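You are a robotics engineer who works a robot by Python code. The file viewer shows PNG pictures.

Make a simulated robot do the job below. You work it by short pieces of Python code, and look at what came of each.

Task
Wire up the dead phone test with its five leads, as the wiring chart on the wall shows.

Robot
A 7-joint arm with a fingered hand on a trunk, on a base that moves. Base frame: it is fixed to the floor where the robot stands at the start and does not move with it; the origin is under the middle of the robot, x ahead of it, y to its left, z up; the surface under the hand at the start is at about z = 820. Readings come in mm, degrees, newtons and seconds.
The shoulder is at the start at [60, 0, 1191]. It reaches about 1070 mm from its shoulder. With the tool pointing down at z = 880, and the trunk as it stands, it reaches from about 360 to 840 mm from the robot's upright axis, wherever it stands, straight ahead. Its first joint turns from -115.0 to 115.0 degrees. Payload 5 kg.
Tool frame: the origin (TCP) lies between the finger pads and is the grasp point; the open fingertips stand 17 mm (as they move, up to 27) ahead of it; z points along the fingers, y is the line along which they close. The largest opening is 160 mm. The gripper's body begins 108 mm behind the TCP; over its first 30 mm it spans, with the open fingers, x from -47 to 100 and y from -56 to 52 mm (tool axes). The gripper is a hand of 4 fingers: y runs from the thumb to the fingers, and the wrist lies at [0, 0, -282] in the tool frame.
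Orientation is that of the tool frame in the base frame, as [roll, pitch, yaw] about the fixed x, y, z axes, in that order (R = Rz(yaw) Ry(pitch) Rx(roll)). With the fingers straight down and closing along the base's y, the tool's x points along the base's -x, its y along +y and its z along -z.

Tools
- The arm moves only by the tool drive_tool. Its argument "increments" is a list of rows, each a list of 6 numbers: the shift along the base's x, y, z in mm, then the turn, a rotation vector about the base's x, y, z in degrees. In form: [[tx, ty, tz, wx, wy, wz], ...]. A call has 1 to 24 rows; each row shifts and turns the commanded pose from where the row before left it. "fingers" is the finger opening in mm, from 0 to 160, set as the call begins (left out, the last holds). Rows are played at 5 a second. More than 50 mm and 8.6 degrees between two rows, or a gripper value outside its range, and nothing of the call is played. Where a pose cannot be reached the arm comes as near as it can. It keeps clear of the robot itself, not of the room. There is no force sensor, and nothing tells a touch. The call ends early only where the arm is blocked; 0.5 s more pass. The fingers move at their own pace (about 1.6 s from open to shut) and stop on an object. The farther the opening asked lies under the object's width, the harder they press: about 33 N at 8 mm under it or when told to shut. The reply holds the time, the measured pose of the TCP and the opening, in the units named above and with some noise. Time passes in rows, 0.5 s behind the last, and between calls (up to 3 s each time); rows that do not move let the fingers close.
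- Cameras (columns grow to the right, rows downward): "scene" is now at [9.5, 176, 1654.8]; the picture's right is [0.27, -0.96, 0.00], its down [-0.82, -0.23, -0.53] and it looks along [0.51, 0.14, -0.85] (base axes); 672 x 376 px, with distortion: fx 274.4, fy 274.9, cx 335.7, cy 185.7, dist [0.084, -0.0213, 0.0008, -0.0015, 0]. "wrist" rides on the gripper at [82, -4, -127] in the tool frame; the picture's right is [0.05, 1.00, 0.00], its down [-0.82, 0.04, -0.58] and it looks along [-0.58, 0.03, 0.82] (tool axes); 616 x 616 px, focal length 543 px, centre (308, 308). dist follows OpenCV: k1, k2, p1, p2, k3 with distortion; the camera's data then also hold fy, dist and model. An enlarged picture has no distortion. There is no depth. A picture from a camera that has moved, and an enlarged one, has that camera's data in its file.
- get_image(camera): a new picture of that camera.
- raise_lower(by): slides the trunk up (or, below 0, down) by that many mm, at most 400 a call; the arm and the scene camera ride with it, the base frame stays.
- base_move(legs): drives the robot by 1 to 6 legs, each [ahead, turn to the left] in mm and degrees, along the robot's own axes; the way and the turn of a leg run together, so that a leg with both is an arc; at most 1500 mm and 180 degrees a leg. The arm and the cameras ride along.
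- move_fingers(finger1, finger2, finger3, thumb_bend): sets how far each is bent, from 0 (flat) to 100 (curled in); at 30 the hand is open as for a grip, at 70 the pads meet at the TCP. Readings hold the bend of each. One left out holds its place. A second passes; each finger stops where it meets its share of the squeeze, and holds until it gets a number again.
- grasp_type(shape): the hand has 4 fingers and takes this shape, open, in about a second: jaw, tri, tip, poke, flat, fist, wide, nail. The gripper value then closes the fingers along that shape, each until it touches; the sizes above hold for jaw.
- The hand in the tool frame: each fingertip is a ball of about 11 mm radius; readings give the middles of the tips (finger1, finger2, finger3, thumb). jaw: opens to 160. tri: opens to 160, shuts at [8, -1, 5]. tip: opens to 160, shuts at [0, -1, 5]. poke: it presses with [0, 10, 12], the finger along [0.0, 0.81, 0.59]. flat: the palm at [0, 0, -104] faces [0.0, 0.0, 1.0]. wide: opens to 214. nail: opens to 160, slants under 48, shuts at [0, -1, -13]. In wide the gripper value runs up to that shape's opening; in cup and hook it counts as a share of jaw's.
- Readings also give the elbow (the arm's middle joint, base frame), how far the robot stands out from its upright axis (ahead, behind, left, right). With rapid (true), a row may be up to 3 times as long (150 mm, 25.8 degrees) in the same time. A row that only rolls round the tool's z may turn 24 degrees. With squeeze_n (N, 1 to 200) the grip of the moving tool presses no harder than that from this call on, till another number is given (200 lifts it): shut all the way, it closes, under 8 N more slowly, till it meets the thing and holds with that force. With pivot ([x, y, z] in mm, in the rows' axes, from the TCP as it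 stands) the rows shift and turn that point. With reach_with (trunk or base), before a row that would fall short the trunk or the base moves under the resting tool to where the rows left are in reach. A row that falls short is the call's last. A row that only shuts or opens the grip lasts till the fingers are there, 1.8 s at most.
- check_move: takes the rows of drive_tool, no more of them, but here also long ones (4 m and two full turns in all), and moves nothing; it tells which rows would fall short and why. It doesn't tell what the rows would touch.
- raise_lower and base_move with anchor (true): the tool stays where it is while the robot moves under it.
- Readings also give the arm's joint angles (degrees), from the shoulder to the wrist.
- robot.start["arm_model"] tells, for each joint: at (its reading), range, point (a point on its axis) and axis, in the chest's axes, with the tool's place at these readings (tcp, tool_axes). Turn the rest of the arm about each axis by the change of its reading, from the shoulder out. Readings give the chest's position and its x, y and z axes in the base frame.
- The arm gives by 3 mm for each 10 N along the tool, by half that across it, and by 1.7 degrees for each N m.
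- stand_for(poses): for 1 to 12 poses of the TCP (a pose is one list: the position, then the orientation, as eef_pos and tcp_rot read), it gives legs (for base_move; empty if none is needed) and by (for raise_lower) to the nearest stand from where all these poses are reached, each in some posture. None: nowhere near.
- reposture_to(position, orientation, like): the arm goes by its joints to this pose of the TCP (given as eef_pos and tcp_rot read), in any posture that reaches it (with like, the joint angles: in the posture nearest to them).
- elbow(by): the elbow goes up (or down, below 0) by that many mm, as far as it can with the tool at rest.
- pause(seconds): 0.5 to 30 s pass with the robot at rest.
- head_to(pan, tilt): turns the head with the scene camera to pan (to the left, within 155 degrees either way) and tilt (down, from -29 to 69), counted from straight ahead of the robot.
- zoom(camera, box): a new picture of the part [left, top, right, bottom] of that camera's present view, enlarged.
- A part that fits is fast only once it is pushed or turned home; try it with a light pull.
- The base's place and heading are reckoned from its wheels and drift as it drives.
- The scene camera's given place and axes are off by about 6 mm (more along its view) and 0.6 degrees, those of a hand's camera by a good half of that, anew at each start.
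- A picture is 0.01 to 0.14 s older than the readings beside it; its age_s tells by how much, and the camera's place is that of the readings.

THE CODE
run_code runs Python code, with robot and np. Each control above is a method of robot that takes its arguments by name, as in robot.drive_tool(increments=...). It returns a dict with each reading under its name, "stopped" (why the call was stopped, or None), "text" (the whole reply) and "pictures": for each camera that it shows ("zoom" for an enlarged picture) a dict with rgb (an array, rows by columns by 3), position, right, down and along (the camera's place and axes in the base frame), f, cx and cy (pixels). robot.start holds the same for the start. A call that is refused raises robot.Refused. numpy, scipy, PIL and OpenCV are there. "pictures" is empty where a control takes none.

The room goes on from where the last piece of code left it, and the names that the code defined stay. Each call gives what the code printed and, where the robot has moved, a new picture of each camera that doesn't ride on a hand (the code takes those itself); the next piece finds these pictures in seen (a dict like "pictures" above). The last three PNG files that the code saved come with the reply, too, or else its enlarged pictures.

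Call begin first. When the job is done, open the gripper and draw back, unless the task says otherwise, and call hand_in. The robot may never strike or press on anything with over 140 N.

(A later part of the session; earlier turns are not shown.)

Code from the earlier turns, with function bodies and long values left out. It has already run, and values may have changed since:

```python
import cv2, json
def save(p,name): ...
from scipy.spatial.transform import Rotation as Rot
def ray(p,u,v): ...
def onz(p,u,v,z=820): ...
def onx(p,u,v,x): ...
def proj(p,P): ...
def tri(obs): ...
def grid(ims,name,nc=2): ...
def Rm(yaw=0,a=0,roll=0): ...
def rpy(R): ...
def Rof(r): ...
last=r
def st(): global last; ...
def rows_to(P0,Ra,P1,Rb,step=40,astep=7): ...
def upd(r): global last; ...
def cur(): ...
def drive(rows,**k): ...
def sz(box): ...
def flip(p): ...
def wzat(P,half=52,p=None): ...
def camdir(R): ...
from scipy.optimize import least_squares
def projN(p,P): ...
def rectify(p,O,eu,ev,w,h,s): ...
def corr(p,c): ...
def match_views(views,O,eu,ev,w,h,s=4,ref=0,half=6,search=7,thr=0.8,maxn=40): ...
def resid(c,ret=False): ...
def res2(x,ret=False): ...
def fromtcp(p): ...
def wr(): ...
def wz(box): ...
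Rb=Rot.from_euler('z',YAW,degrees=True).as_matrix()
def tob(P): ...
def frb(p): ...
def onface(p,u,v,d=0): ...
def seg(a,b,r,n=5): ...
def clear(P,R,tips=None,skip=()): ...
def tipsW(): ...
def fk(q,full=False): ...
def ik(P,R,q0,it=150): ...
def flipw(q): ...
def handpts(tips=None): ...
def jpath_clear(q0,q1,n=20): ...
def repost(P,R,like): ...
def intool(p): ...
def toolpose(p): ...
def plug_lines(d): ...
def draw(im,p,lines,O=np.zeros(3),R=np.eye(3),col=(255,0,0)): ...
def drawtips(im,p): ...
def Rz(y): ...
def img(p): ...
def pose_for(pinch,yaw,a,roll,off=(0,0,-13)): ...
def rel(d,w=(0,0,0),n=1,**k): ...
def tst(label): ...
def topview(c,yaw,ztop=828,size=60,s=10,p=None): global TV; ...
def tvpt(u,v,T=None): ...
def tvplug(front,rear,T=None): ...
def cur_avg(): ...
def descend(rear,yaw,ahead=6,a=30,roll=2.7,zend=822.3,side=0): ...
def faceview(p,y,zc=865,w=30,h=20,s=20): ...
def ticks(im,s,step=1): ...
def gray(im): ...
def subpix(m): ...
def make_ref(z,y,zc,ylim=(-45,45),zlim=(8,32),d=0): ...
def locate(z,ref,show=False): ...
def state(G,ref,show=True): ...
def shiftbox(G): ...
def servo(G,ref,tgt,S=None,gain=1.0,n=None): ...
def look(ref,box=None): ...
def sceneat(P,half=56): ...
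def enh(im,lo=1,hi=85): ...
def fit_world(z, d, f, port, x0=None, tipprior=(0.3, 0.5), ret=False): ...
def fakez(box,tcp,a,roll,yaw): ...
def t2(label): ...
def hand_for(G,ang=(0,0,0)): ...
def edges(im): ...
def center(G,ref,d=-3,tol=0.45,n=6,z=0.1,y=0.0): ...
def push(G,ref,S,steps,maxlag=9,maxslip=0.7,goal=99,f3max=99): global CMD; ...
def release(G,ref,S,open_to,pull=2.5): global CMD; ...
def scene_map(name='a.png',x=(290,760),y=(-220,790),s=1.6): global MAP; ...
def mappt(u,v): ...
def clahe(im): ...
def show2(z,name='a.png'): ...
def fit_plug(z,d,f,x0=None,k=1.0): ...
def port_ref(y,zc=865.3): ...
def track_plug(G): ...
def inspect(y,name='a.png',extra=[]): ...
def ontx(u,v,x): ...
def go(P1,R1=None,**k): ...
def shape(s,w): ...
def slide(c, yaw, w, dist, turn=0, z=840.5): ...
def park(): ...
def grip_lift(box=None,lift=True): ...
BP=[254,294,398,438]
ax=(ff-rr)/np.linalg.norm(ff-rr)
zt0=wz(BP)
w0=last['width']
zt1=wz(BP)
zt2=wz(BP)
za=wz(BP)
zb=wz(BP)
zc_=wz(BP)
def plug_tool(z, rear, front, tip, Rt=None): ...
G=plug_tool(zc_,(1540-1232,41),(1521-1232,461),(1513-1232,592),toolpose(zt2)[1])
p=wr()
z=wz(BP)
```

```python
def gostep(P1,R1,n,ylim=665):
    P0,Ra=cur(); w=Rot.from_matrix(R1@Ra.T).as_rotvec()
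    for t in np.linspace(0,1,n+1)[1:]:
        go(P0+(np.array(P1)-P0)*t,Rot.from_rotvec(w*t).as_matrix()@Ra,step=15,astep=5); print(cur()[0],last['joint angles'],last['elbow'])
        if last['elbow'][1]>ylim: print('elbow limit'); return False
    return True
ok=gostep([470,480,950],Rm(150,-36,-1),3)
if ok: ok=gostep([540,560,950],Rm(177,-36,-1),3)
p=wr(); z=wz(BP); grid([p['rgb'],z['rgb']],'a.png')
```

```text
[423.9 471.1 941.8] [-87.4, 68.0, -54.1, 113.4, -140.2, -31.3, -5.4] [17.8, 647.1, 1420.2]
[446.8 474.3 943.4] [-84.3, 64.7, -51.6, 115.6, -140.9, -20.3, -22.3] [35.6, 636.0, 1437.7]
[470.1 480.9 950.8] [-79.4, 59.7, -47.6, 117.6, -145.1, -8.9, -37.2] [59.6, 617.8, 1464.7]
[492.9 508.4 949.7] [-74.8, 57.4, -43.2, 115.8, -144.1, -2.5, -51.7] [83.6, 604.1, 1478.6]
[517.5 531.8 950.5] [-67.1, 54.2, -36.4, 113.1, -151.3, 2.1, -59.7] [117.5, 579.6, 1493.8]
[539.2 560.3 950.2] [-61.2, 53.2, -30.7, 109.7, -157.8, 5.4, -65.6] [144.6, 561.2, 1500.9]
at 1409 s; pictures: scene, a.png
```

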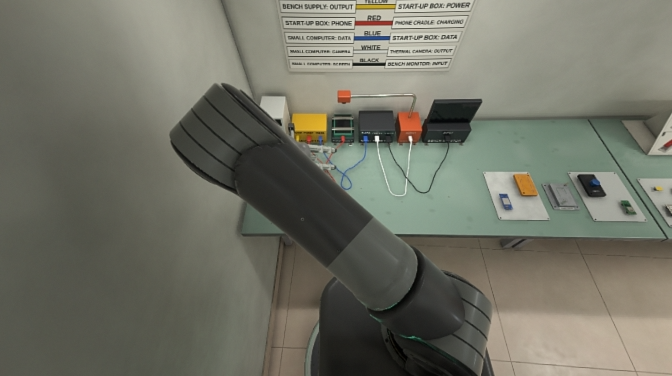

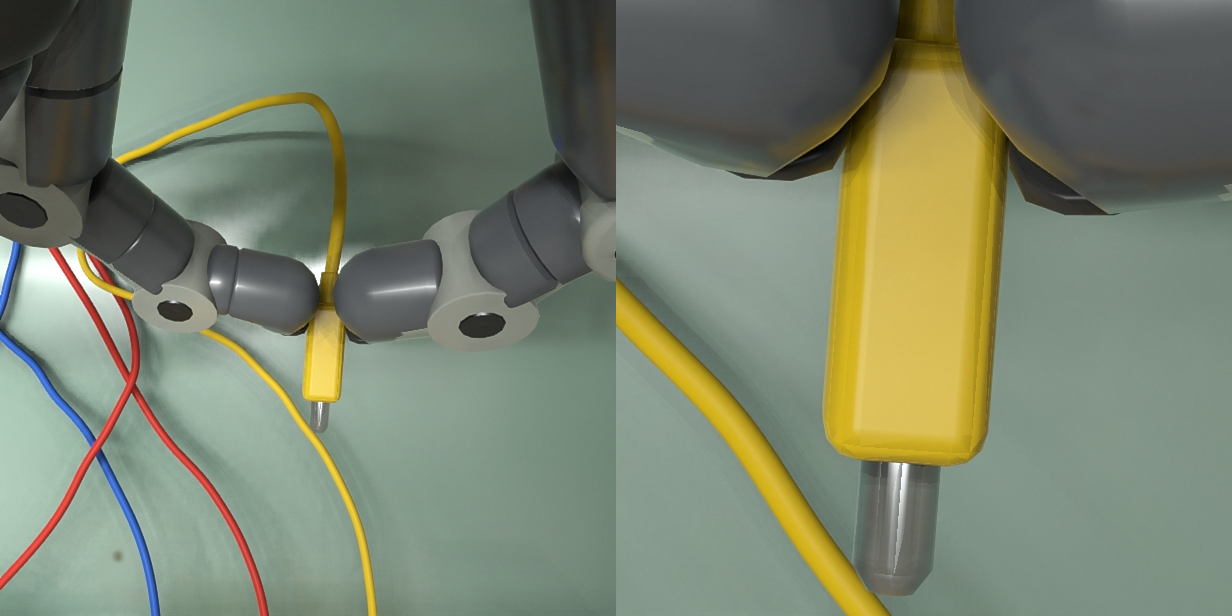

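```python
Rh=Rb@Rot.from_euler('xyz',[0,0,-1],degrees=True).as_matrix()@G['R'].T
print('hand',Rot.from_matrix(Rm(177,-36,-1).T@Rh).as_rotvec(degrees=True))
def ikfix(P,R,q0,j,val,it=200):
    q=np.array(q0,float); q[j]=val; idx=[i for i in range(7) if i!=j]
    for k in range(it):
        p,r,pts,axs=fk(q,True); e=np.r_[(P-p)/300,Rot.from_matrix(R@r.T).as_rotvec()]
        if np.linalg.norm(e)<1e-4: break
        J=np.vstack([np.cross(axs,p-pts).T/300,axs.T])[:,idx]; dq=np.linalg.solve(J.T@J+1e-4*np.eye(6),J.T@e); dq*=min(1,0.25/np.abs(dq).max()); q[idx]+=np.degrees(dq)
    return q,np.linalg.norm(e)*300
for d in (-60,9.5):
  Pt=frb([d,437.6,864.5])-Rh@G['tip']; q=np.array([-51,84,-33,54,-164,-23,-38.]); print(Pt)
  for j3 in (-90,-75,-60,-45,-30,-15,0,15,30,45):
    qq,e=ikfix(Pt,Rh,q,2,j3); pts=fk(qq,True)[2]; print(j3,qq.round(0),round(e,1),pts[3].round(0))
print(last['chest position'])
```

```text
hand [ 0.03 -0.19 -0.08]
[634.22 682.51 865.75]
-90 [-78. 111. -90.  72. -59. -56. -67.] 0.0 [  84.  625. 1153.]
-75 [-76. 100. -75.  72. -76. -43. -73.] 0.0 [  96.  640. 1215.]
-60 [-72.  90. -60.  72. -97. -30. -74.] 0.0 [ 121.  638. 1275.]
-45 [ -65.   82.  -45.   72. -127.  -19.  -64.] 0.0 [ 154.  621. 1323.]
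-30 [ -58.   76.  -30.   72. -176.  -14.  -29.] 0.0 [ 190.  593. 1357.]
-15 [ -49.   72.  -15.   72. -221.  -19.    6.] 0.0 [ 225.  558. 1377.]
0 [ -40.   71.    0.   72. -244.  -27.   22.] 0.0 [ 258.  520. 1383.]
15 [ -30.   72.   15.   72. -256.  -37.   28.] 0.0 [ 288.  479. 1377.]
30 [ -22.   76.   30.   72. -266.  -48.   30.] 0.0 [ 314.  437. 1357.]
45 [ -14.   82.   45.   72. -274.  -59.   31.] 0.0 [ 333.  395. 1323.]
[703.68 680.09 865.75]
-90 [-64. 108. -90.  54. -69. -52. -62.] 0.0 [ 163.  595. 1175.]
-75 [-63. 100. -75.  54. -87. -43. -64.] 0.0 [ 172.  602. 1216.]
-60 [ -60.   93.  -60.   54. -109.  -34.  -62.] 0.0 [ 189.  598. 1255.]
-45 [ -56.   87.  -45.   54. -136.  -27.  -53.] 0.0 [ 210.  584. 1288.]
-30 [ -50.   82.  -30.   54. -168.  -24.  -35.] 0.0 [ 233.  562. 1313.]
-15 [ -43.   80.  -15.   54. -199.  -25.  -16.] 0.0 [ 257.  535. 1327.]
0 [ -36.   79.    0.   54. -224.  -30.   -1.] 0.0 [ 280.  505. 1332.]
15 [ -29.   80.   15.   54. -242.  -38.    7.] 0.0 [ 300.  473. 1327.]
30 [ -22.   82.   30.   54. -255.  -46.   12.] 0.0 [ 317.  441. 1313.]
45 [ -16.   87.   45.   54. -267.  -54.   14.] 0.0 [ 329.  412. 1288.]
[-98.1, 285.5, 1294.7]
at 1409 s; pictures: none, as the robot has not moved
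```

```python
ok=gostep(frb([-120,400,925]),Rh,2,ylim=655)
ok=ok and gostep(frb([-100,437,900]),Rh,2,ylim=655)
print(clear(*cur()))
p=wr(); zp=wzat(frb([0,437.6,864.5]),52,p); grid([p['rgb'],zp['rgb']],'a.png')
```

```text
[573.1 603.7 936.1] [-62.3, 59.3, -32.7, 99.2, -143.5, -1.6, -73.0] [146.9, 577.7, 1462.4]
[605.5 646.7 925.8] [-65.3, 67.5, -38.9, 87.2, -138.9, -11.7, -66.1] [145.2, 605.6, 1412.4]
[616.  664.7 912.9] [-65.6, 71.5, -40.6, 81.8, -137.6, -14.9, -62.8] [147.0, 611.2, 1388.4]
[626.3 682.6 898.6] [-65.4, 75.3, -41.9, 76.3, -136.4, -17.7, -59.6] [151.4, 618.3, 1362.0]
(np.float64(15.9), 'left', [0.0, -62.0, -52.0])
at 1413 s; pictures: scene, a.png
```

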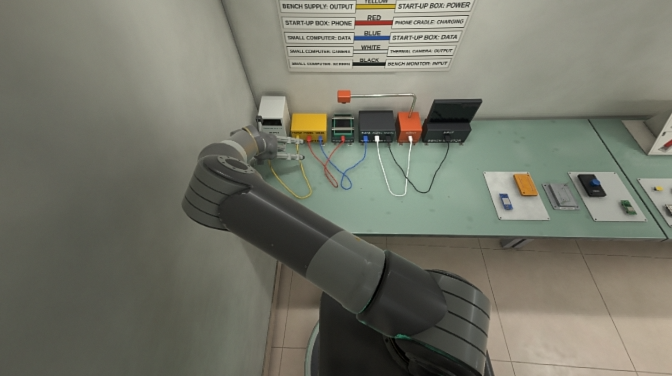

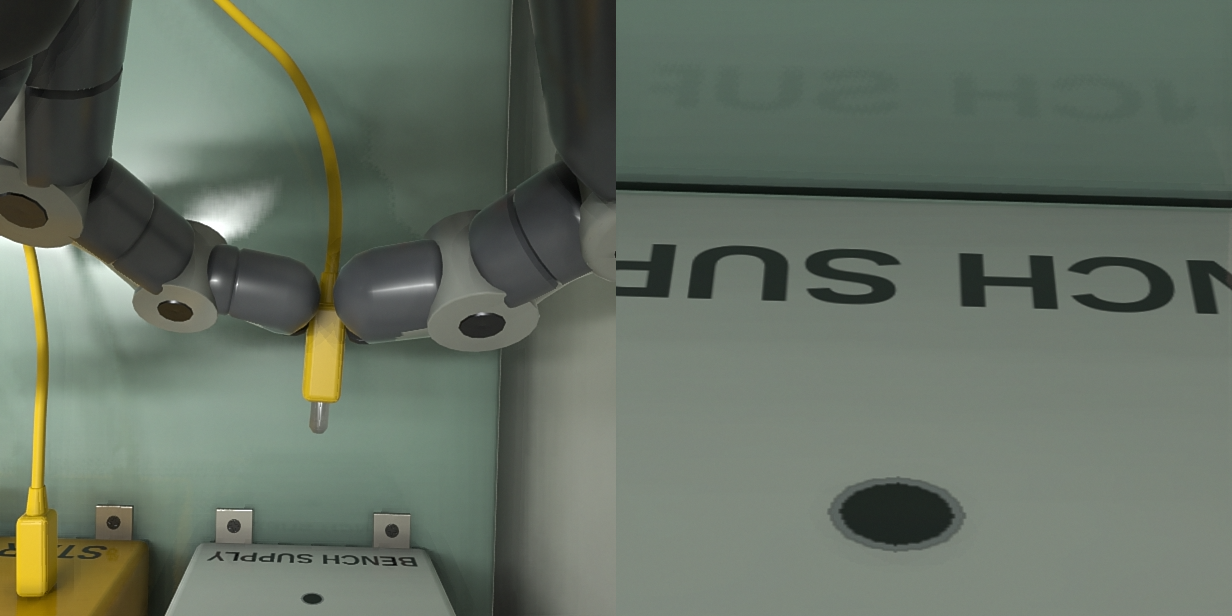

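```python
def blob(z,P,rad=110,frac=0.5):
    g=cv2.GaussianBlur(gray(z['rgb']).astype(np.float32),(0,0),1.2); u,v=projN(z,P).astype(int)
    x0,y0=max(u-rad,0),max(v-rad,0); s=g[y0:v+rad,x0:u+rad]; lo=np.percentile(s,0.7); hi=np.median(s)
    m=(s<lo+(hi-lo)*frac).astype(np.uint8); m=cv2.morphologyEx(m,cv2.MORPH_CLOSE,np.ones((5,5)))
    cs,_=cv2.findContours(m,cv2.RETR_EXTERNAL,cv2.CHAIN_APPROX_NONE); best=None
    for c in cs:
        if len(c)<40: continue
        (a,b),(w,h),t=cv2.fitEllipse(c); e=np.hypot(a+x0-u,b+y0-v); fill=cv2.contourArea(c)/(np.pi*w*h/4)
        if fill>0.9 and fill<1.1 and (best is None or e<best[0]): best=(e,a+x0+.5,b+y0+.5,max(w,h),min(w,h))
    return None if best is None else np.array(best[1:])
def onplane(z,u,v,d=0):
    o,dd=ray(z,u,v); ob=tob(o); db=dd@Rb; return ob+db*(d-ob[0])/db[0]
S_a=tob(onz(p,234,526,822)); S_b=tob(onz(p,392,530,822)); print(S_a,S_b)
PT=np.array([0,437.6,864.5]); OBS=[]
def obs(show=False):
    p=wr(); o={'tcp':cur()}
    for k,Q,rad,fr in (('port',PT,110,0.4),('a',S_a,60,0.5),('b',S_b,60,0.5)):
        z=wzat(frb(Q),52,p); b=blob(z,frb(Q),rad,fr); o[k]=(z,b)
        if b is not None:
            W=onplane(z,*b[:2]) if k=='port' else tob(onz(z,*b[:2],822)); dep=(frb(W)-z['position'])@z['along']
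            print(k,W,'dia',round(b[2]*dep/z['f'],2),end=' | ')
    print('cam',tob(p['position'])); OBS.append(o); return o
o=obs()
for Q in ([-100,437,880],[-85,437,866],[-65,437,866],[-50,437,866]):
    go(frb(Q),Rh,step=10); o=obs(); print(last['joint angles'],last['elbow'])
grid([o['port'][0]['rgb'],o['a'][0]['rgb'],o['b'][0]['rgb'],wr()['rgb']],'a.png')
```

```text
[ -7.89 401.95 822.  ] [ -8.18 469.85 822.  ]
port [  0.   435.79 862.69] dia 6.71 | a [ -7.84 401.93 822.  ] dia 6.01 | b [ -7.84 469.89 822.  ] dia 6.03 | cam [-106.26  432.39 1053.57]
a [ -8.26 402.29 822.  ] dia 6.02 | b [ -8.1  470.46 822.  ] dia 6.06 | cam [-106.11  433.59 1036.17]
[-65.0, 77.5, -41.6, 74.7, -136.0, -17.0, -59.2] [155.6, 618.1, 1349.0]
port [  0.   435.33 864.89] dia 7.01 | a [ -6.65 401.37 822.  ] dia 6.05 | b [ -6.79 469.56 822.  ] dia 6.14 | cam [ -89.15  433.82 1021.84]
[-62.6, 80.0, -41.4, 70.3, -135.7, -18.5, -59.0] [167.3, 609.0, 1329.9]
port [  0.   436.03 861.09] dia 6.76 | a [ -8.2  402.38 822.  ] dia 5.82 | cam [ -70.17  433.37 1018.5 ]
[-61.0, 82.6, -43.4, 65.5, -135.4, -21.4, -56.6] [176.2, 605.3, 1315.9]
port [  0.   435.91 862.06] dia 6.71 | a [ -7.51 402.21 822.  ] dia 5.81 | b [ -7.48 469.72 822.  ] dia 5.85 | cam [ -54.2   434.23 1019.11]
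[-59.3, 84.1, -44.3, 61.5, -135.1, -23.7, -55.3] [190.2, 601.3, 1307.3]
at 1417 s; pictures: scene, a.png
```

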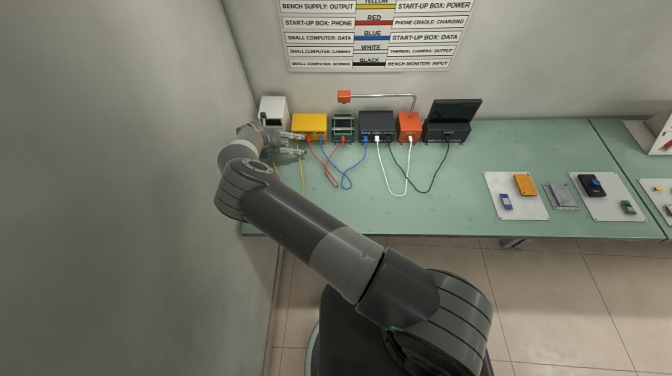

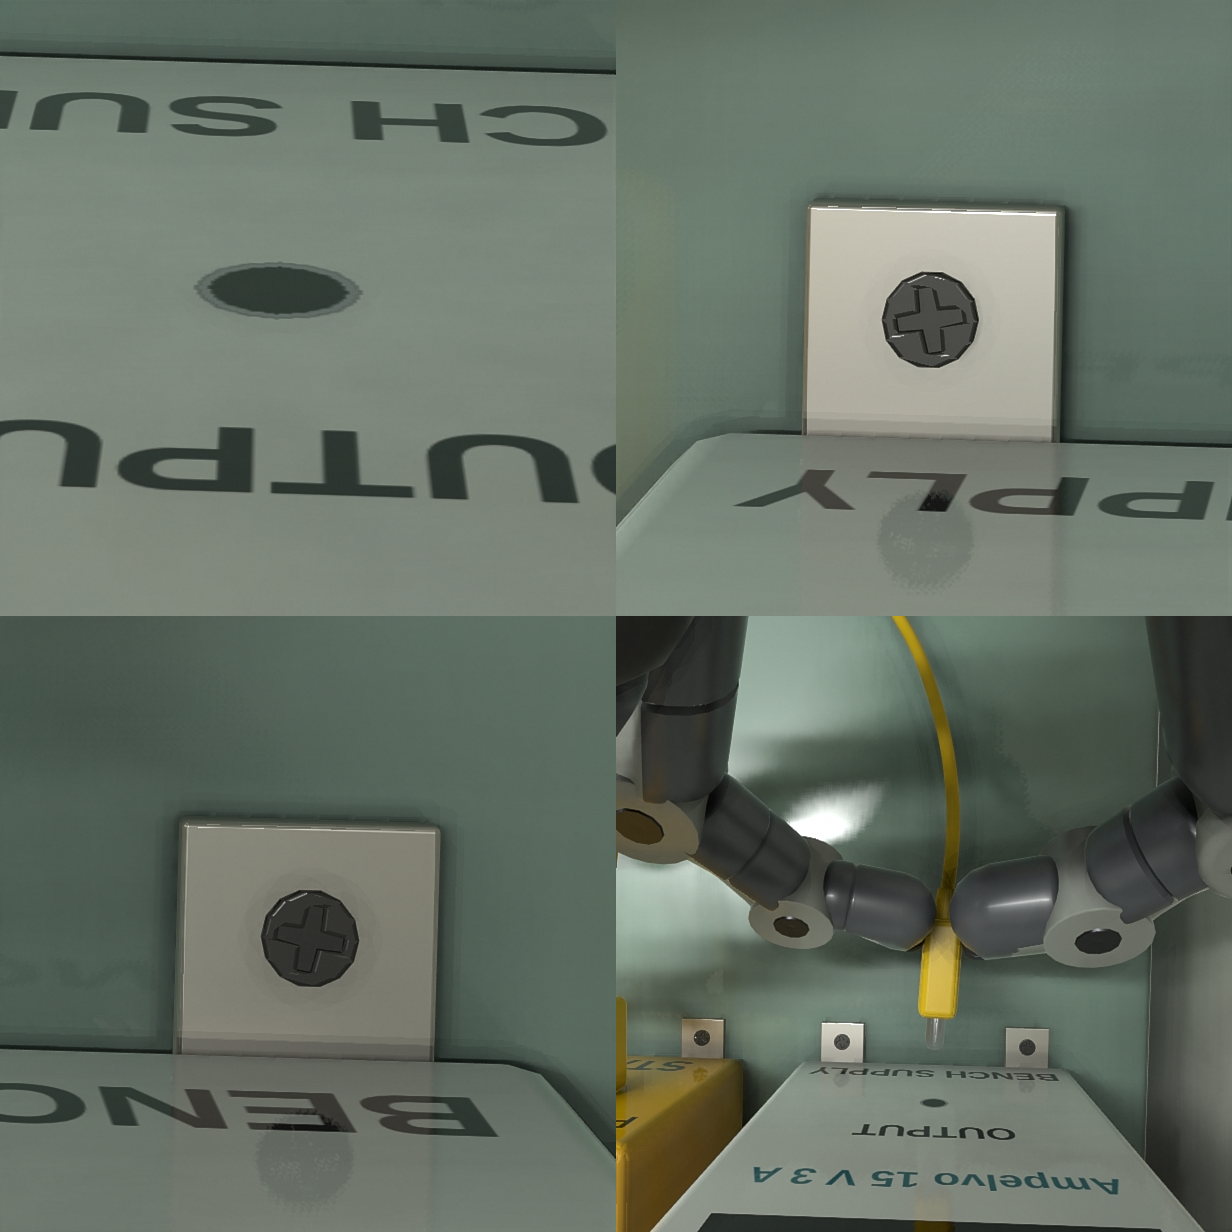

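```python
PT=np.array([0,435.9,864.5])
def tipnow(n=3):
    T=[]
    for i in range(n):
        P,R=toolpose(wr()); T.append(tob(P+R@G['tip'])-PT)
    P,R=cur(); T.append(tob(P+R@G['tip'])-PT); return np.mean(T,0)
t=tipnow(); print(t)
rel(Rb@(np.array([-4,0,0])-t),n=3); print(tipnow(),tob(tipsW()))
BT=[265,385,369,489]
z=wz(BT); im=img(z); grid([im,np.dstack([clahe(im)]*3) if clahe(im).ndim==2 else clahe(im)],'a.png')
```

```text
[-16.38   0.58  -0.3 ]
[-5.06  1.08  1.49] [[-25.54 310.5  895.02]
 [-45.44 425.71 875.84]
 [-73.25 311.25 859.97]
 [-46.13 451.11 877.38]]
at 1418 s; pictures: scene, a.png
```

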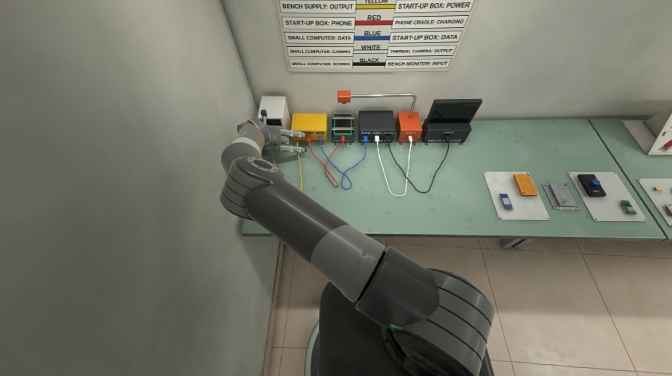

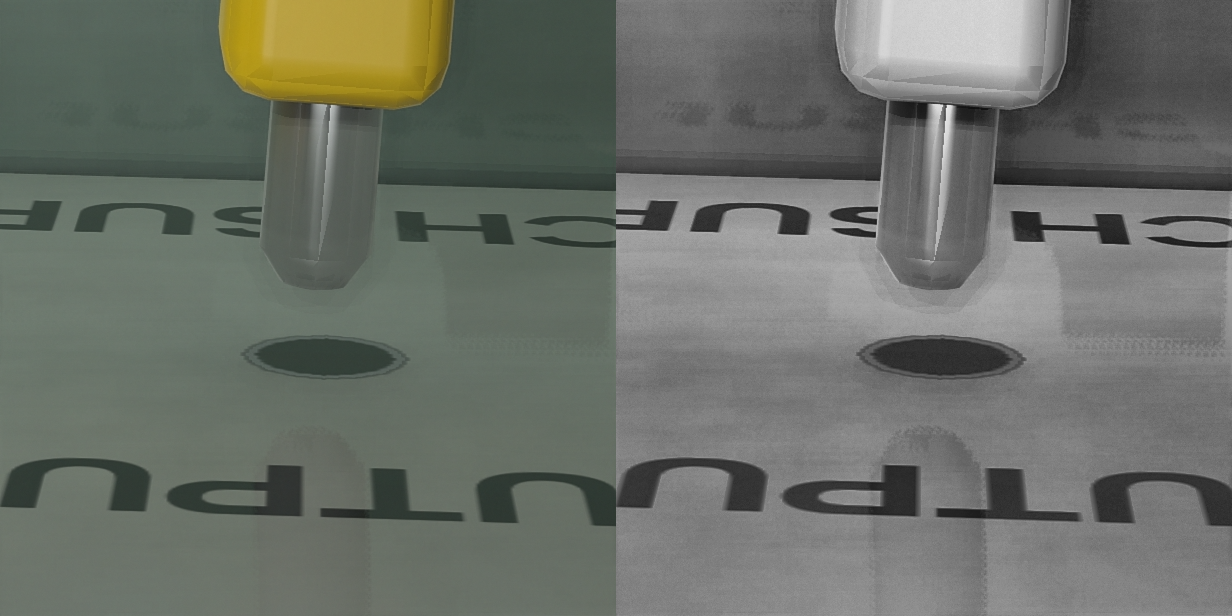

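```python
def scr(z,Q):
    for fr in (0.5,0.6,0.4,0.7):
        g=cv2.GaussianBlur(gray(z['rgb']).astype(np.float32),(0,0),1.2); u,v=projN(z,frb(Q)).astype(int); rad=85
        x0,y0=max(u-rad,0),max(v-rad,0); s=g[y0:v+rad,x0:u+rad]; hi=np.percentile(s,65); lo=np.percentile(s,12)
        m=(s<lo+(hi-lo)*fr).astype(np.uint8); m=cv2.morphologyEx(m,cv2.MORPH_CLOSE,np.ones((7,7)))
        cs,_=cv2.findContours(m,cv2.RETR_EXTERNAL,cv2.CHAIN_APPROX_NONE)
        for c in cs:
            if len(c)<100: continue
            c=cv2.convexHull(c); M=cv2.moments(c); dia=2*np.sqrt(M['m00']/np.pi); dep=(frb(Q)-z['position'])@z['along']
            if abs(dia*dep/z['f']-5.95)<0.4: return np.array([M['m10']/M['m00']+x0+.5,M['m01']/M['m00']+y0+.5,dia])
    return None
SA=np.array([-7.7,401.9,822]); SB=np.array([-7.7,469.9,822])
data=[]
for o in OBS:
    a=scr(o['a'][0],SA); b=scr(o['b'][0],SB); pp=o['port'][1]
    if a is None or b is None or pp is None: print('skip',a,b,pp); continue
    Ps,Rs=zip(*[toolpose(o[k][0]) for k in ('port','a','b')]); data.append((np.mean(Ps,0),Rot.from_matrix(np.array(Rs)).mean().as_matrix(),[(intool(o['port'][0]),pp[:2]),(intool(o['a'][0]),a[:2]),(intool(o['b'][0]),b[:2])],pp))
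def bres(x):
    out=[]; sep,yw_=x[3],x[4]; c=(SA+SB)/2; e=np.array([-np.sin(np.radians(yw_)),np.cos(np.radians(yw_)),0]); pts=[x[:3],c-e*sep/2,c+e*sep/2]
    for i,(P,R,ob,_) in enumerate(data):
        c6=x[5+6*i:11+6*i]; P2=P+c6[:3]+x[-3:]; R2=Rot.from_rotvec(c6[3:],degrees=True).as_matrix()@R
        for Q,(q,uv) in zip(pts,ob): out+=list((projN(q,R2.T@(frb(Q)-P2))-uv)/0.6)
        out+=list(c6[:3]/0.5)+list(c6[3:]/0.1)
    return np.r_[out,x[-3:]/1.0,(sep-68)/0.01]
so=least_squares(bres,np.r_[PT,68,0,np.zeros(6*len(data)+3)]); cov=np.linalg.inv(so.jac.T@so.jac)
print('port',so.x[:3],'sd',np.sqrt(np.diag(cov))[:3],'sep,yaw',so.x[3:5],'off',so.x[-3:],'cost',so.cost)
for i,(P,R,ob,pp) in enumerate(data):
    c6=so.x[5+6*i:11+6*i]; P2=P+c6[:3]+so.x[-3:]; R2=Rot.from_rotvec(c6[3:],degrees=True).as_matrix()@R; q=ob[0][0]
    print(c6,'hole dia',pp[2]*((R2.T@(frb(so.x[:3])-P2)-q['position'])@q['along'])/q['f'])
```

```text
skip [318.03 307.39  90.09] [321.07 313.29  90.46] None
port [ -0.8  435.76 864.26] sd [0.21 0.05 0.44] sep,yaw [68.  0.] off [-0.33  0.03  0.55] cost 8.62858293622988
[ 0.27 -0.02 -0.5  -0.02 -0.08 -0.  ] hole dia 6.660355623407859
[-0.54  0.44 -0.8   0.    0.16 -0.  ] hole dia 7.017219826322501
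[ 0.39 -0.27  0.63 -0.04 -0.04  0.01] hole dia 6.675901902667118
[-0.19 -0.14  0.81  0.06 -0.01  0.01] hole dia 6.672009394642322
at 1418 s; pictures: none, as the robot has not moved
```

```python
PORT=so.x[:3].copy()
zref=wz(BT); 
def slipF():
    z=wz(BP); g0=edges(G['z']['rgb']); g1=edges(z['rgb']); out=[]
    for (u,v,a,b) in ((289,430,95,45),(308,55,40,30)):
        sp=24; g0p=cv2.copyMakeBorder(g0,100,100,100,100,cv2.BORDER_REPLICATE); g1p=cv2.copyMakeBorder(g1,100,100,100,100,cv2.BORDER_REPLICATE); u+=100; v+=100
        mx,x,y=subpix(cv2.matchTemplate(g1p[v-b-sp:v+b+sp+1,u-a-sp:u+a+sp+1],g0p[v-b:v+b+1,u-a:u+a+1],cv2.TM_CCOEFF_NORMED)); k=z['f']/152; out+=[(x-sp)/k,(y-sp)/k,mx]
    return np.array(out),z
def stateF(show=True):
    p=wr(); ob=[]; Ps=[toolpose(p)]
    for Q in (SA,SB):
        z=wzat(frb(Q),52,p); uv=scr(z,Q); Ps.append(toolpose(z))
        if uv is not None: ob.append((Q,intool(z),uv[:2]))
    P=np.mean([a for a,b in Ps],0); R=Rot.from_matrix(np.array([b for a,b in Ps])).mean().as_matrix()
    def res(c):
        P2=P+c[:3]; R2=Rot.from_rotvec(c[3:],degrees=True).as_matrix()@R
        return np.r_[np.concatenate([(projN(q,R2.T@(frb(Q)-P2))-uv)/0.5 for Q,q,uv in ob]+[[]]),c[:3]/1.0,c[3:]/0.06]
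    c=least_squares(res,np.zeros(6)).x; P=P+c[:3]; R=Rot.from_rotvec(c[3:],degrees=True).as_matrix()@R
    sh,zz=slipF(); tip=tob(P+R@G['tip'])-PORT; ang=Rot.from_matrix(Rb.T@R@G['R']).as_euler('xyz',degrees=True)
    f1=tob(P+R@np.array(last['fingertips'][0]))
    S=dict(P=P,R=R,tip=tip,ang=ang,sh=sh,f1=f1,zz=zz,n=len(ob))
    if show: print(len(ob),'tip',tip,'ang',ang,'f1',f1,'slip',sh)
    return S
S=stateF(); S=stateF()
z=wz(BT); q=intool(z); print('model tip px',projN(q,G['tip']),'port px',projN(q,S['R'].T@(frb(PORT)-S['P'])))
```

```text
2 tip [-4.11 -0.16  1.33] ang [-0.19 -0.08 -1.04] f1 [-24.95 308.44 895.38] slip [-0.09  0.24  0.65  1.49  1.43  0.38]
2 tip [-4.11 -0.16  1.33] ang [-0.19 -0.08 -1.04] f1 [-24.95 308.44 895.37] slip [-0.09  0.24  0.65  1.49  1.41  0.37]
model tip px [323.93 280.67] port px [324.68 358.02]
at 1418 s; pictures: 2940_zoom.png, 2941_zoom.png, 2942_zoom.png
```

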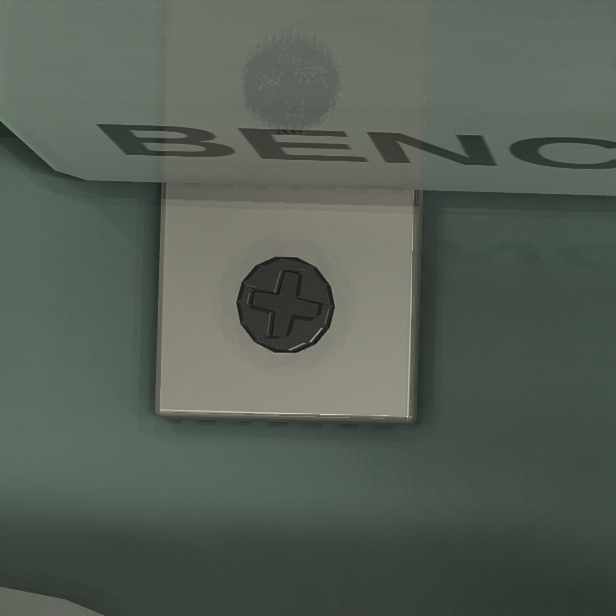

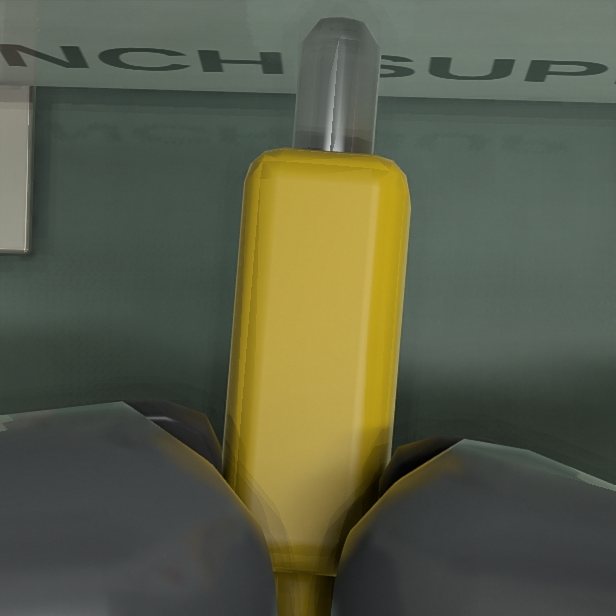

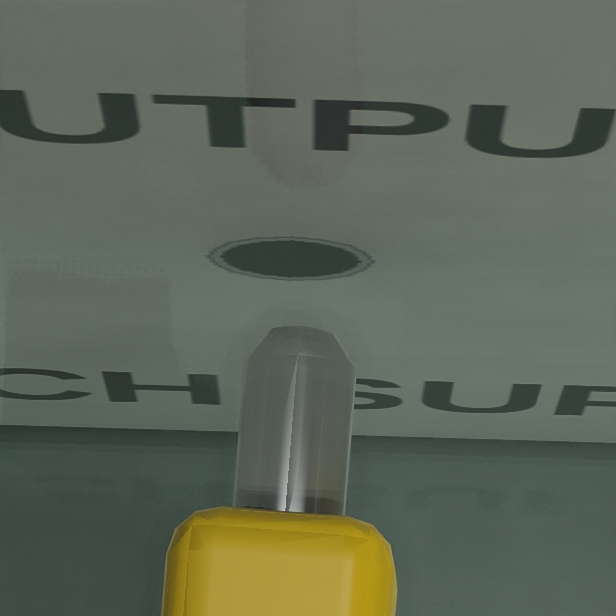

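```python
G['tip']=G['tip']+G['R']@[0.1,-0.38,0]; G['z']=wz(BP)
def centerF(tgt,n=6,tol=0.3):
    S=stateF()
    for i in range(n):
        e=np.array(tgt)-S['tip']
        if np.abs(e[1:]).max()<tol and abs(e[0])<1.0: break
        e[1:]*=0.75; rel(Rb@e); S=stateF()
    return S
S=centerF([-2,0,0.1])
z=wz(BT); im=img(z); c_=clahe(im); grid([im,np.dstack([c_]*3) if c_.ndim==2 else c_],'a.png')
```

```text
2 tip [-4.02 -0.54  1.34] ang [-0.19 -0.08 -1.04] f1 [-24.95 308.44 895.38] slip [-0.  0.  1.  0.  0.  1.]
2 tip [-1.16 -0.29  0.27] ang [-0.29 -0.02 -1.09] f1 [-22.16 308.76 894.53] slip [-0.    0.    0.99  0.    0.    0.99]
at 1419 s; pictures: scene, a.png
```

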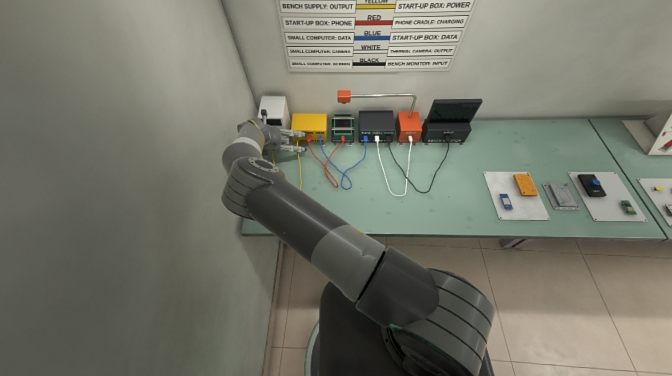

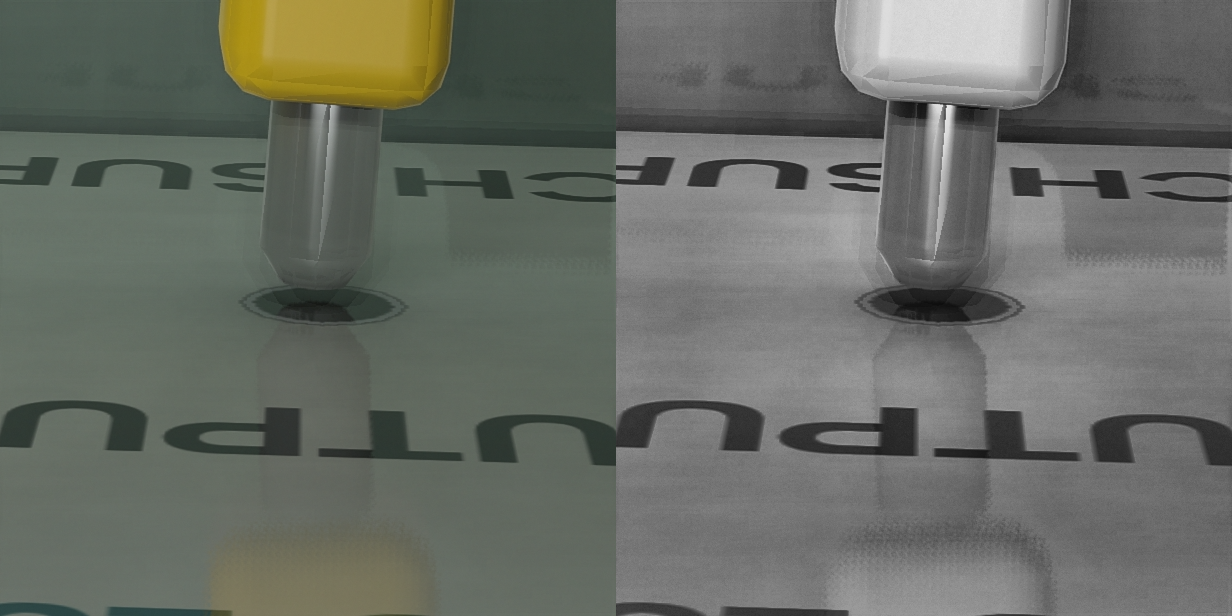

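```python
rel(Rb@[0,0.3,0]); S=stateF(); CMD=S['tip'][0]
def pushF(steps,maxlag=6,maxslip=0.7,goal=99):
    global CMD
    ims=[]
    for s in steps:
        rel(Rb@[s,0,0]); CMD+=s; S=stateF(False); ims.append(img(wz(BT))); lag=CMD-S['tip'][0]
        print(S['n'],'tip',S['tip'],'ang',S['ang'],'lag',round(lag,1),'f1',round(S['f1'][0]+10.5,1),'slip',S['sh'])
        if lag>maxlag or abs(S['sh'][1])>maxslip or S['tip'][0]>goal: break
    return S,ims
S,ims=pushF([1.2]*4,maxlag=2.5); grid(ims,'a.png',2)
```

```text
2 tip [-1.47 -0.17  0.67] ang [-0.27 -0.05 -1.06] f1 [-22.44 308.86 894.89] slip [-0.    0.01  0.99  0.    0.    1.  ]
2 tip [-0.34  0.68  0.76] ang [-0.2  -0.13 -1.07] lag 0.1 f1 -10.9 slip [-0.24  0.03  0.93  0.09  0.04  0.97]
2 tip [0.24 0.79 0.69] ang [-0.17 -0.1  -1.03] lag 0.7 f1 -10.2 slip [-0.29  0.03  0.86  0.09  0.04  0.95]
2 tip [0.6  0.57 0.65] ang [-0.16 -0.12 -1.  ] lag 1.5 f1 -9.8 slip [-0.18  0.07  0.87  0.11  0.04  0.96]
2 tip [1.61 0.93 0.62] ang [-0.19 -0.18 -1.03] lag 1.7 f1 -8.9 slip [-0.36 -0.03  0.79  0.1   0.01  0.95]
at 1420 s; pictures: scene, a.png
```

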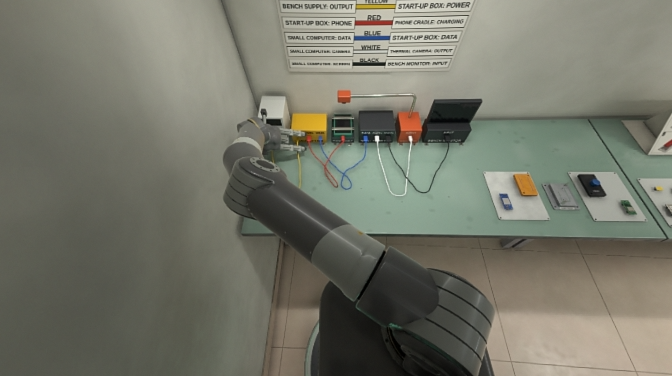

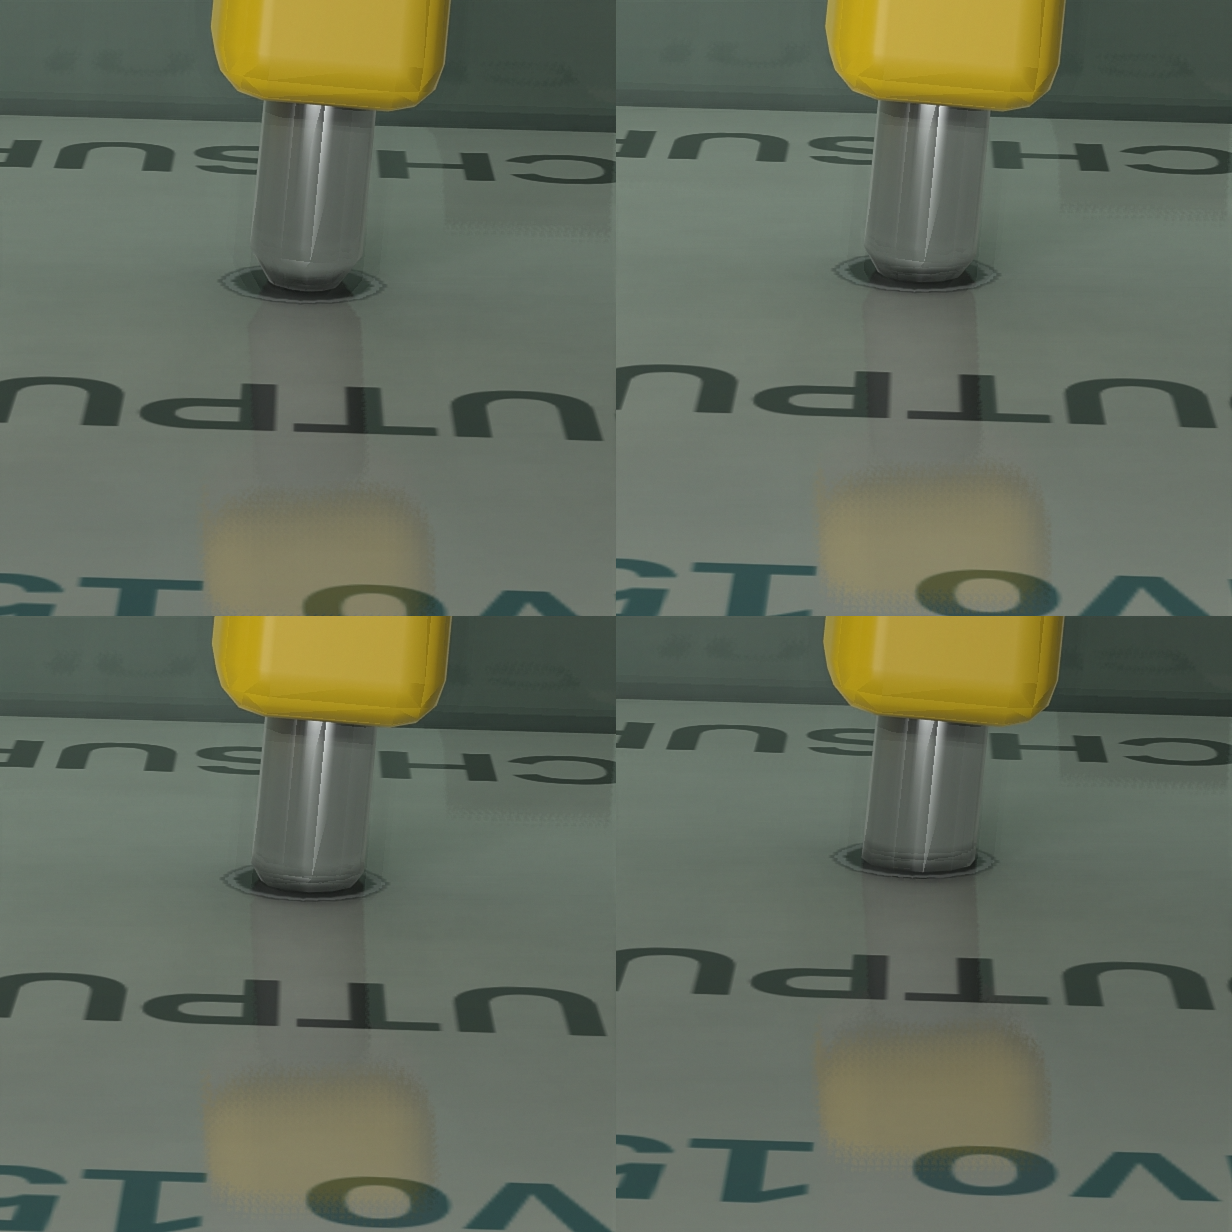

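```python
rel(Rb@[0,-0.6,-0.3]); S,ims=pushF([1.5]*8,maxlag=6.5,goal=8.6); grid(ims[-4:],'a.png',2)
```

```text
2 tip [2.74 0.9  0.67] ang [-0.19 -0.14 -1.  ] lag 2.1 f1 -7.6 slip [-0.36 -0.01  0.73  0.11 -0.    0.95]
2 tip [3.17 1.01 0.51] ang [-0.21 -0.11 -0.98] lag 3.2 f1 -7.2 slip [-0.43  0.01  0.71  0.09 -0.04  0.93]
2 tip [3.7  1.16 0.41] ang [-0.21  0.06 -0.94] lag 4.1 f1 -6.4 slip [-0.53 -0.04  0.71  0.11 -0.09  0.92]
2 tip [4.07 1.42 0.34] ang [-0.23  0.11 -0.91] lag 5.3 f1 -6.0 slip [-0.68 -0.13  0.68  0.11 -0.16  0.89]
2 tip [4.35 1.61 0.34] ang [-0.33  0.06 -0.87] lag 6.5 f1 -5.6 slip [-0.74 -0.17  0.68  0.1  -0.2   0.88]
2 tip [4.54 1.77 0.3 ] ang [-0.34  0.1  -0.86] lag 7.8 f1 -5.4 slip [-0.82 -0.21  0.67  0.09 -0.24  0.88]
at 1423 s; pictures: scene, a.png
```

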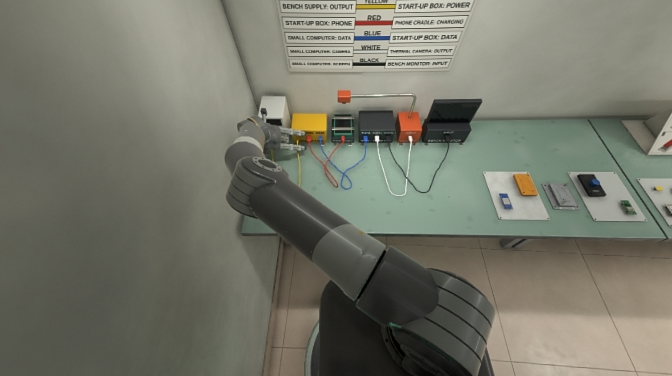

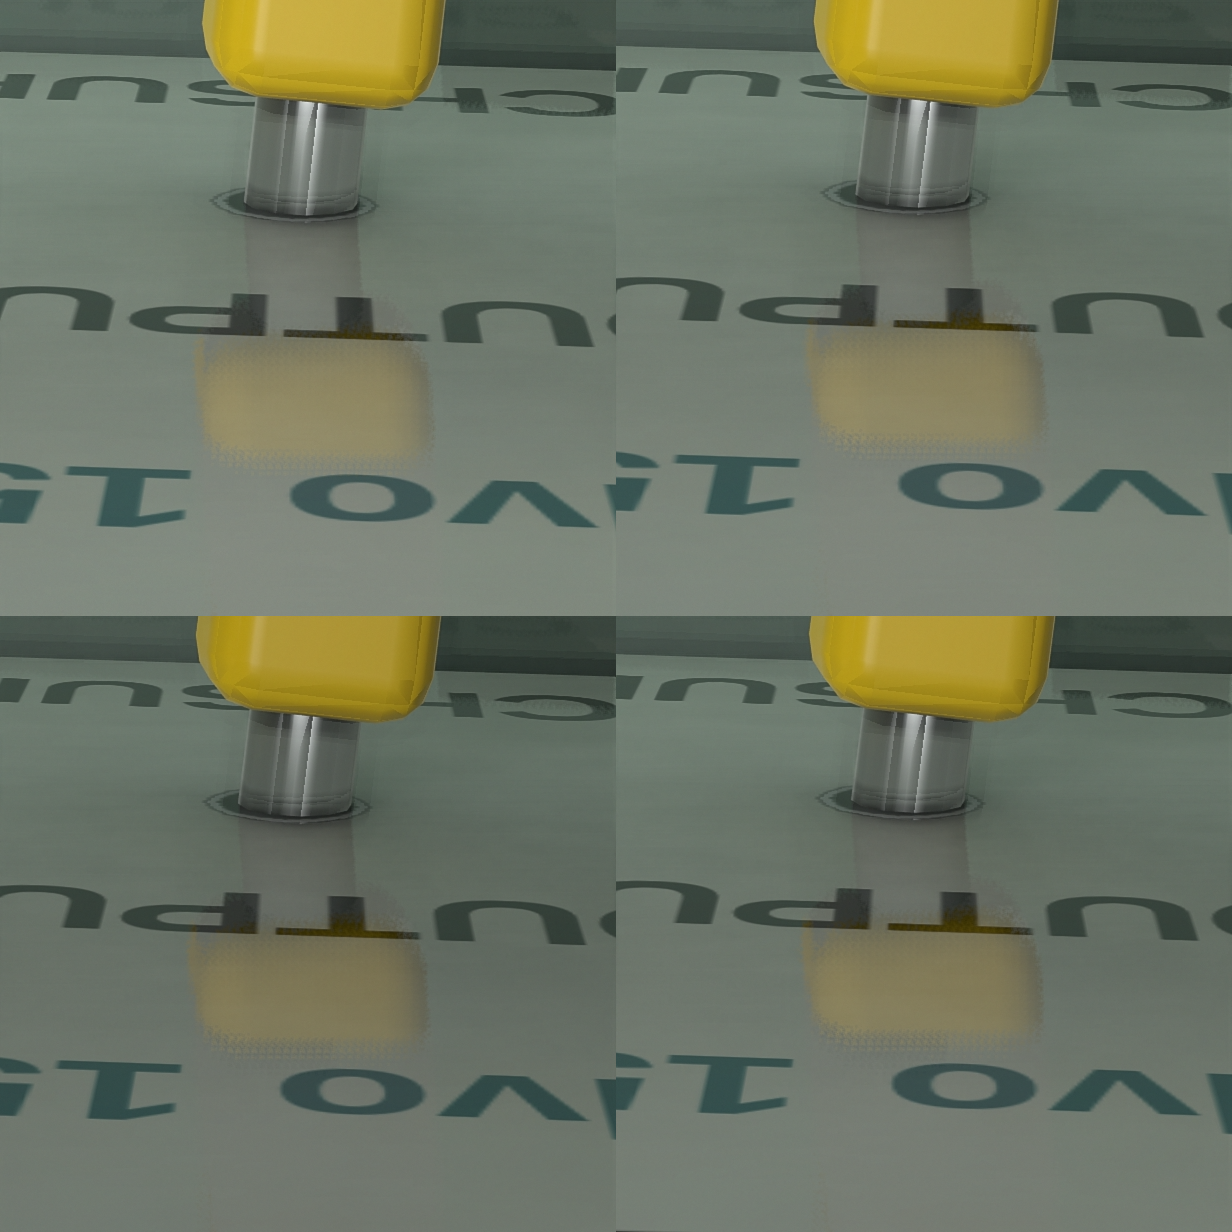

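```python
rel(Rb@[-3,0,0]); CMD-=3; S=stateF(); 
for i in range(3):
    rel(Rb@[0,-1.0,0]); S=stateF()
    if S['tip'][1]<-0.1: break
z=wz(BT); grid([img(z),S['zz']['rgb']],'a.png')
```

```text
2 tip [4.56 1.7  0.41] ang [-0.31  0.02 -0.89] f1 [-15.98 310.68 894.73] slip [-0.72 -0.19  0.66  0.19 -0.18  0.88]
2 tip [4.57 1.63 0.34] ang [-0.29  0.04 -0.84] f1 [-15.87 310.59 894.64] slip [-0.68 -0.19  0.66  0.19 -0.18  0.88]
2 tip [4.55 1.43 0.39] ang [-0.25  0.01 -0.75] f1 [-15.7  310.34 894.58] slip [-0.57 -0.17  0.68  0.22 -0.16  0.88]
2 tip [4.47 1.19 0.51] ang [-0.14 -0.11 -0.68] f1 [-15.68 310.02 894.42] slip [-0.5  -0.14  0.69  0.24 -0.14  0.89]
at 1425 s; pictures: scene, a.png
```

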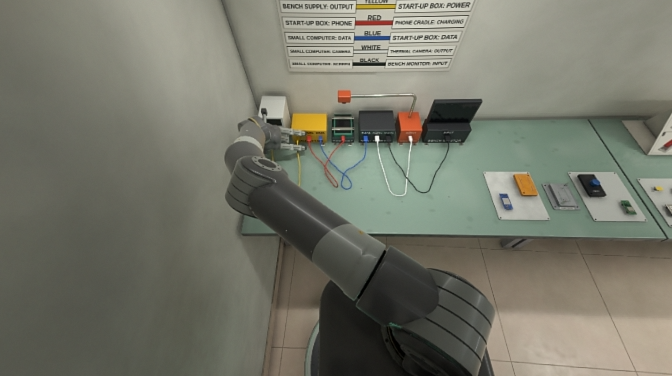

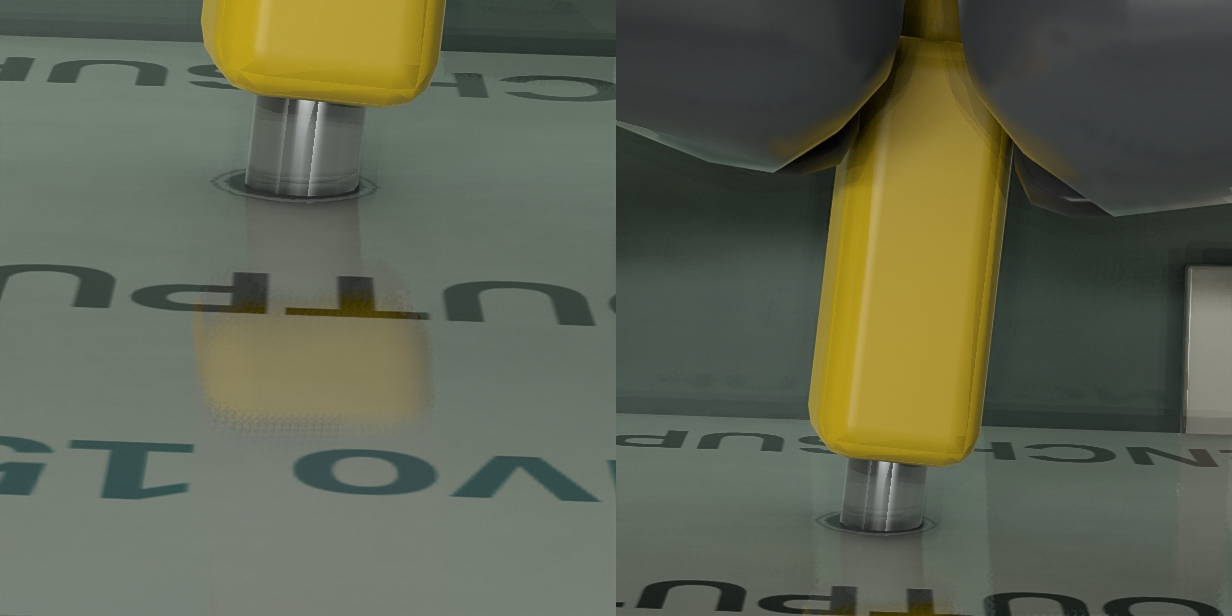

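```python
print('lag',CMD-S['tip'][0]); rel(Rb@[-2.5,0,0]); CMD-=2.5; S=stateF()
for i in range(3):
    if S['tip'][1]<0.1: break
    rel(Rb@[0,-0.8,0]); S=stateF()
z=wz(BT); grid([img(z),S['zz']['rgb']],'a.png'); print(last['fingertips'],tob(cur()[0]),last['joint angles'])
```

```text
lag 4.852677917076487
2 tip [4.38 0.05 0.79] ang [-0.06 -0.06 -0.61] f1 [-15.58 308.82 894.55] slip [ 0.1  -0.    0.81  0.19 -0.    0.96]
[[29.7, 125.5, -15.9], [-0.1, 10.9, -11.8], [-29.5, 126.0, -15.5], [0.4, -15.8, -12.2]] [-30.19 437.51 866.8 ] [-56.5, 86.0, -44.9, 56.2, -134.7, -26.1, -54.7]
at 1426 s; pictures: scene, a.png
```

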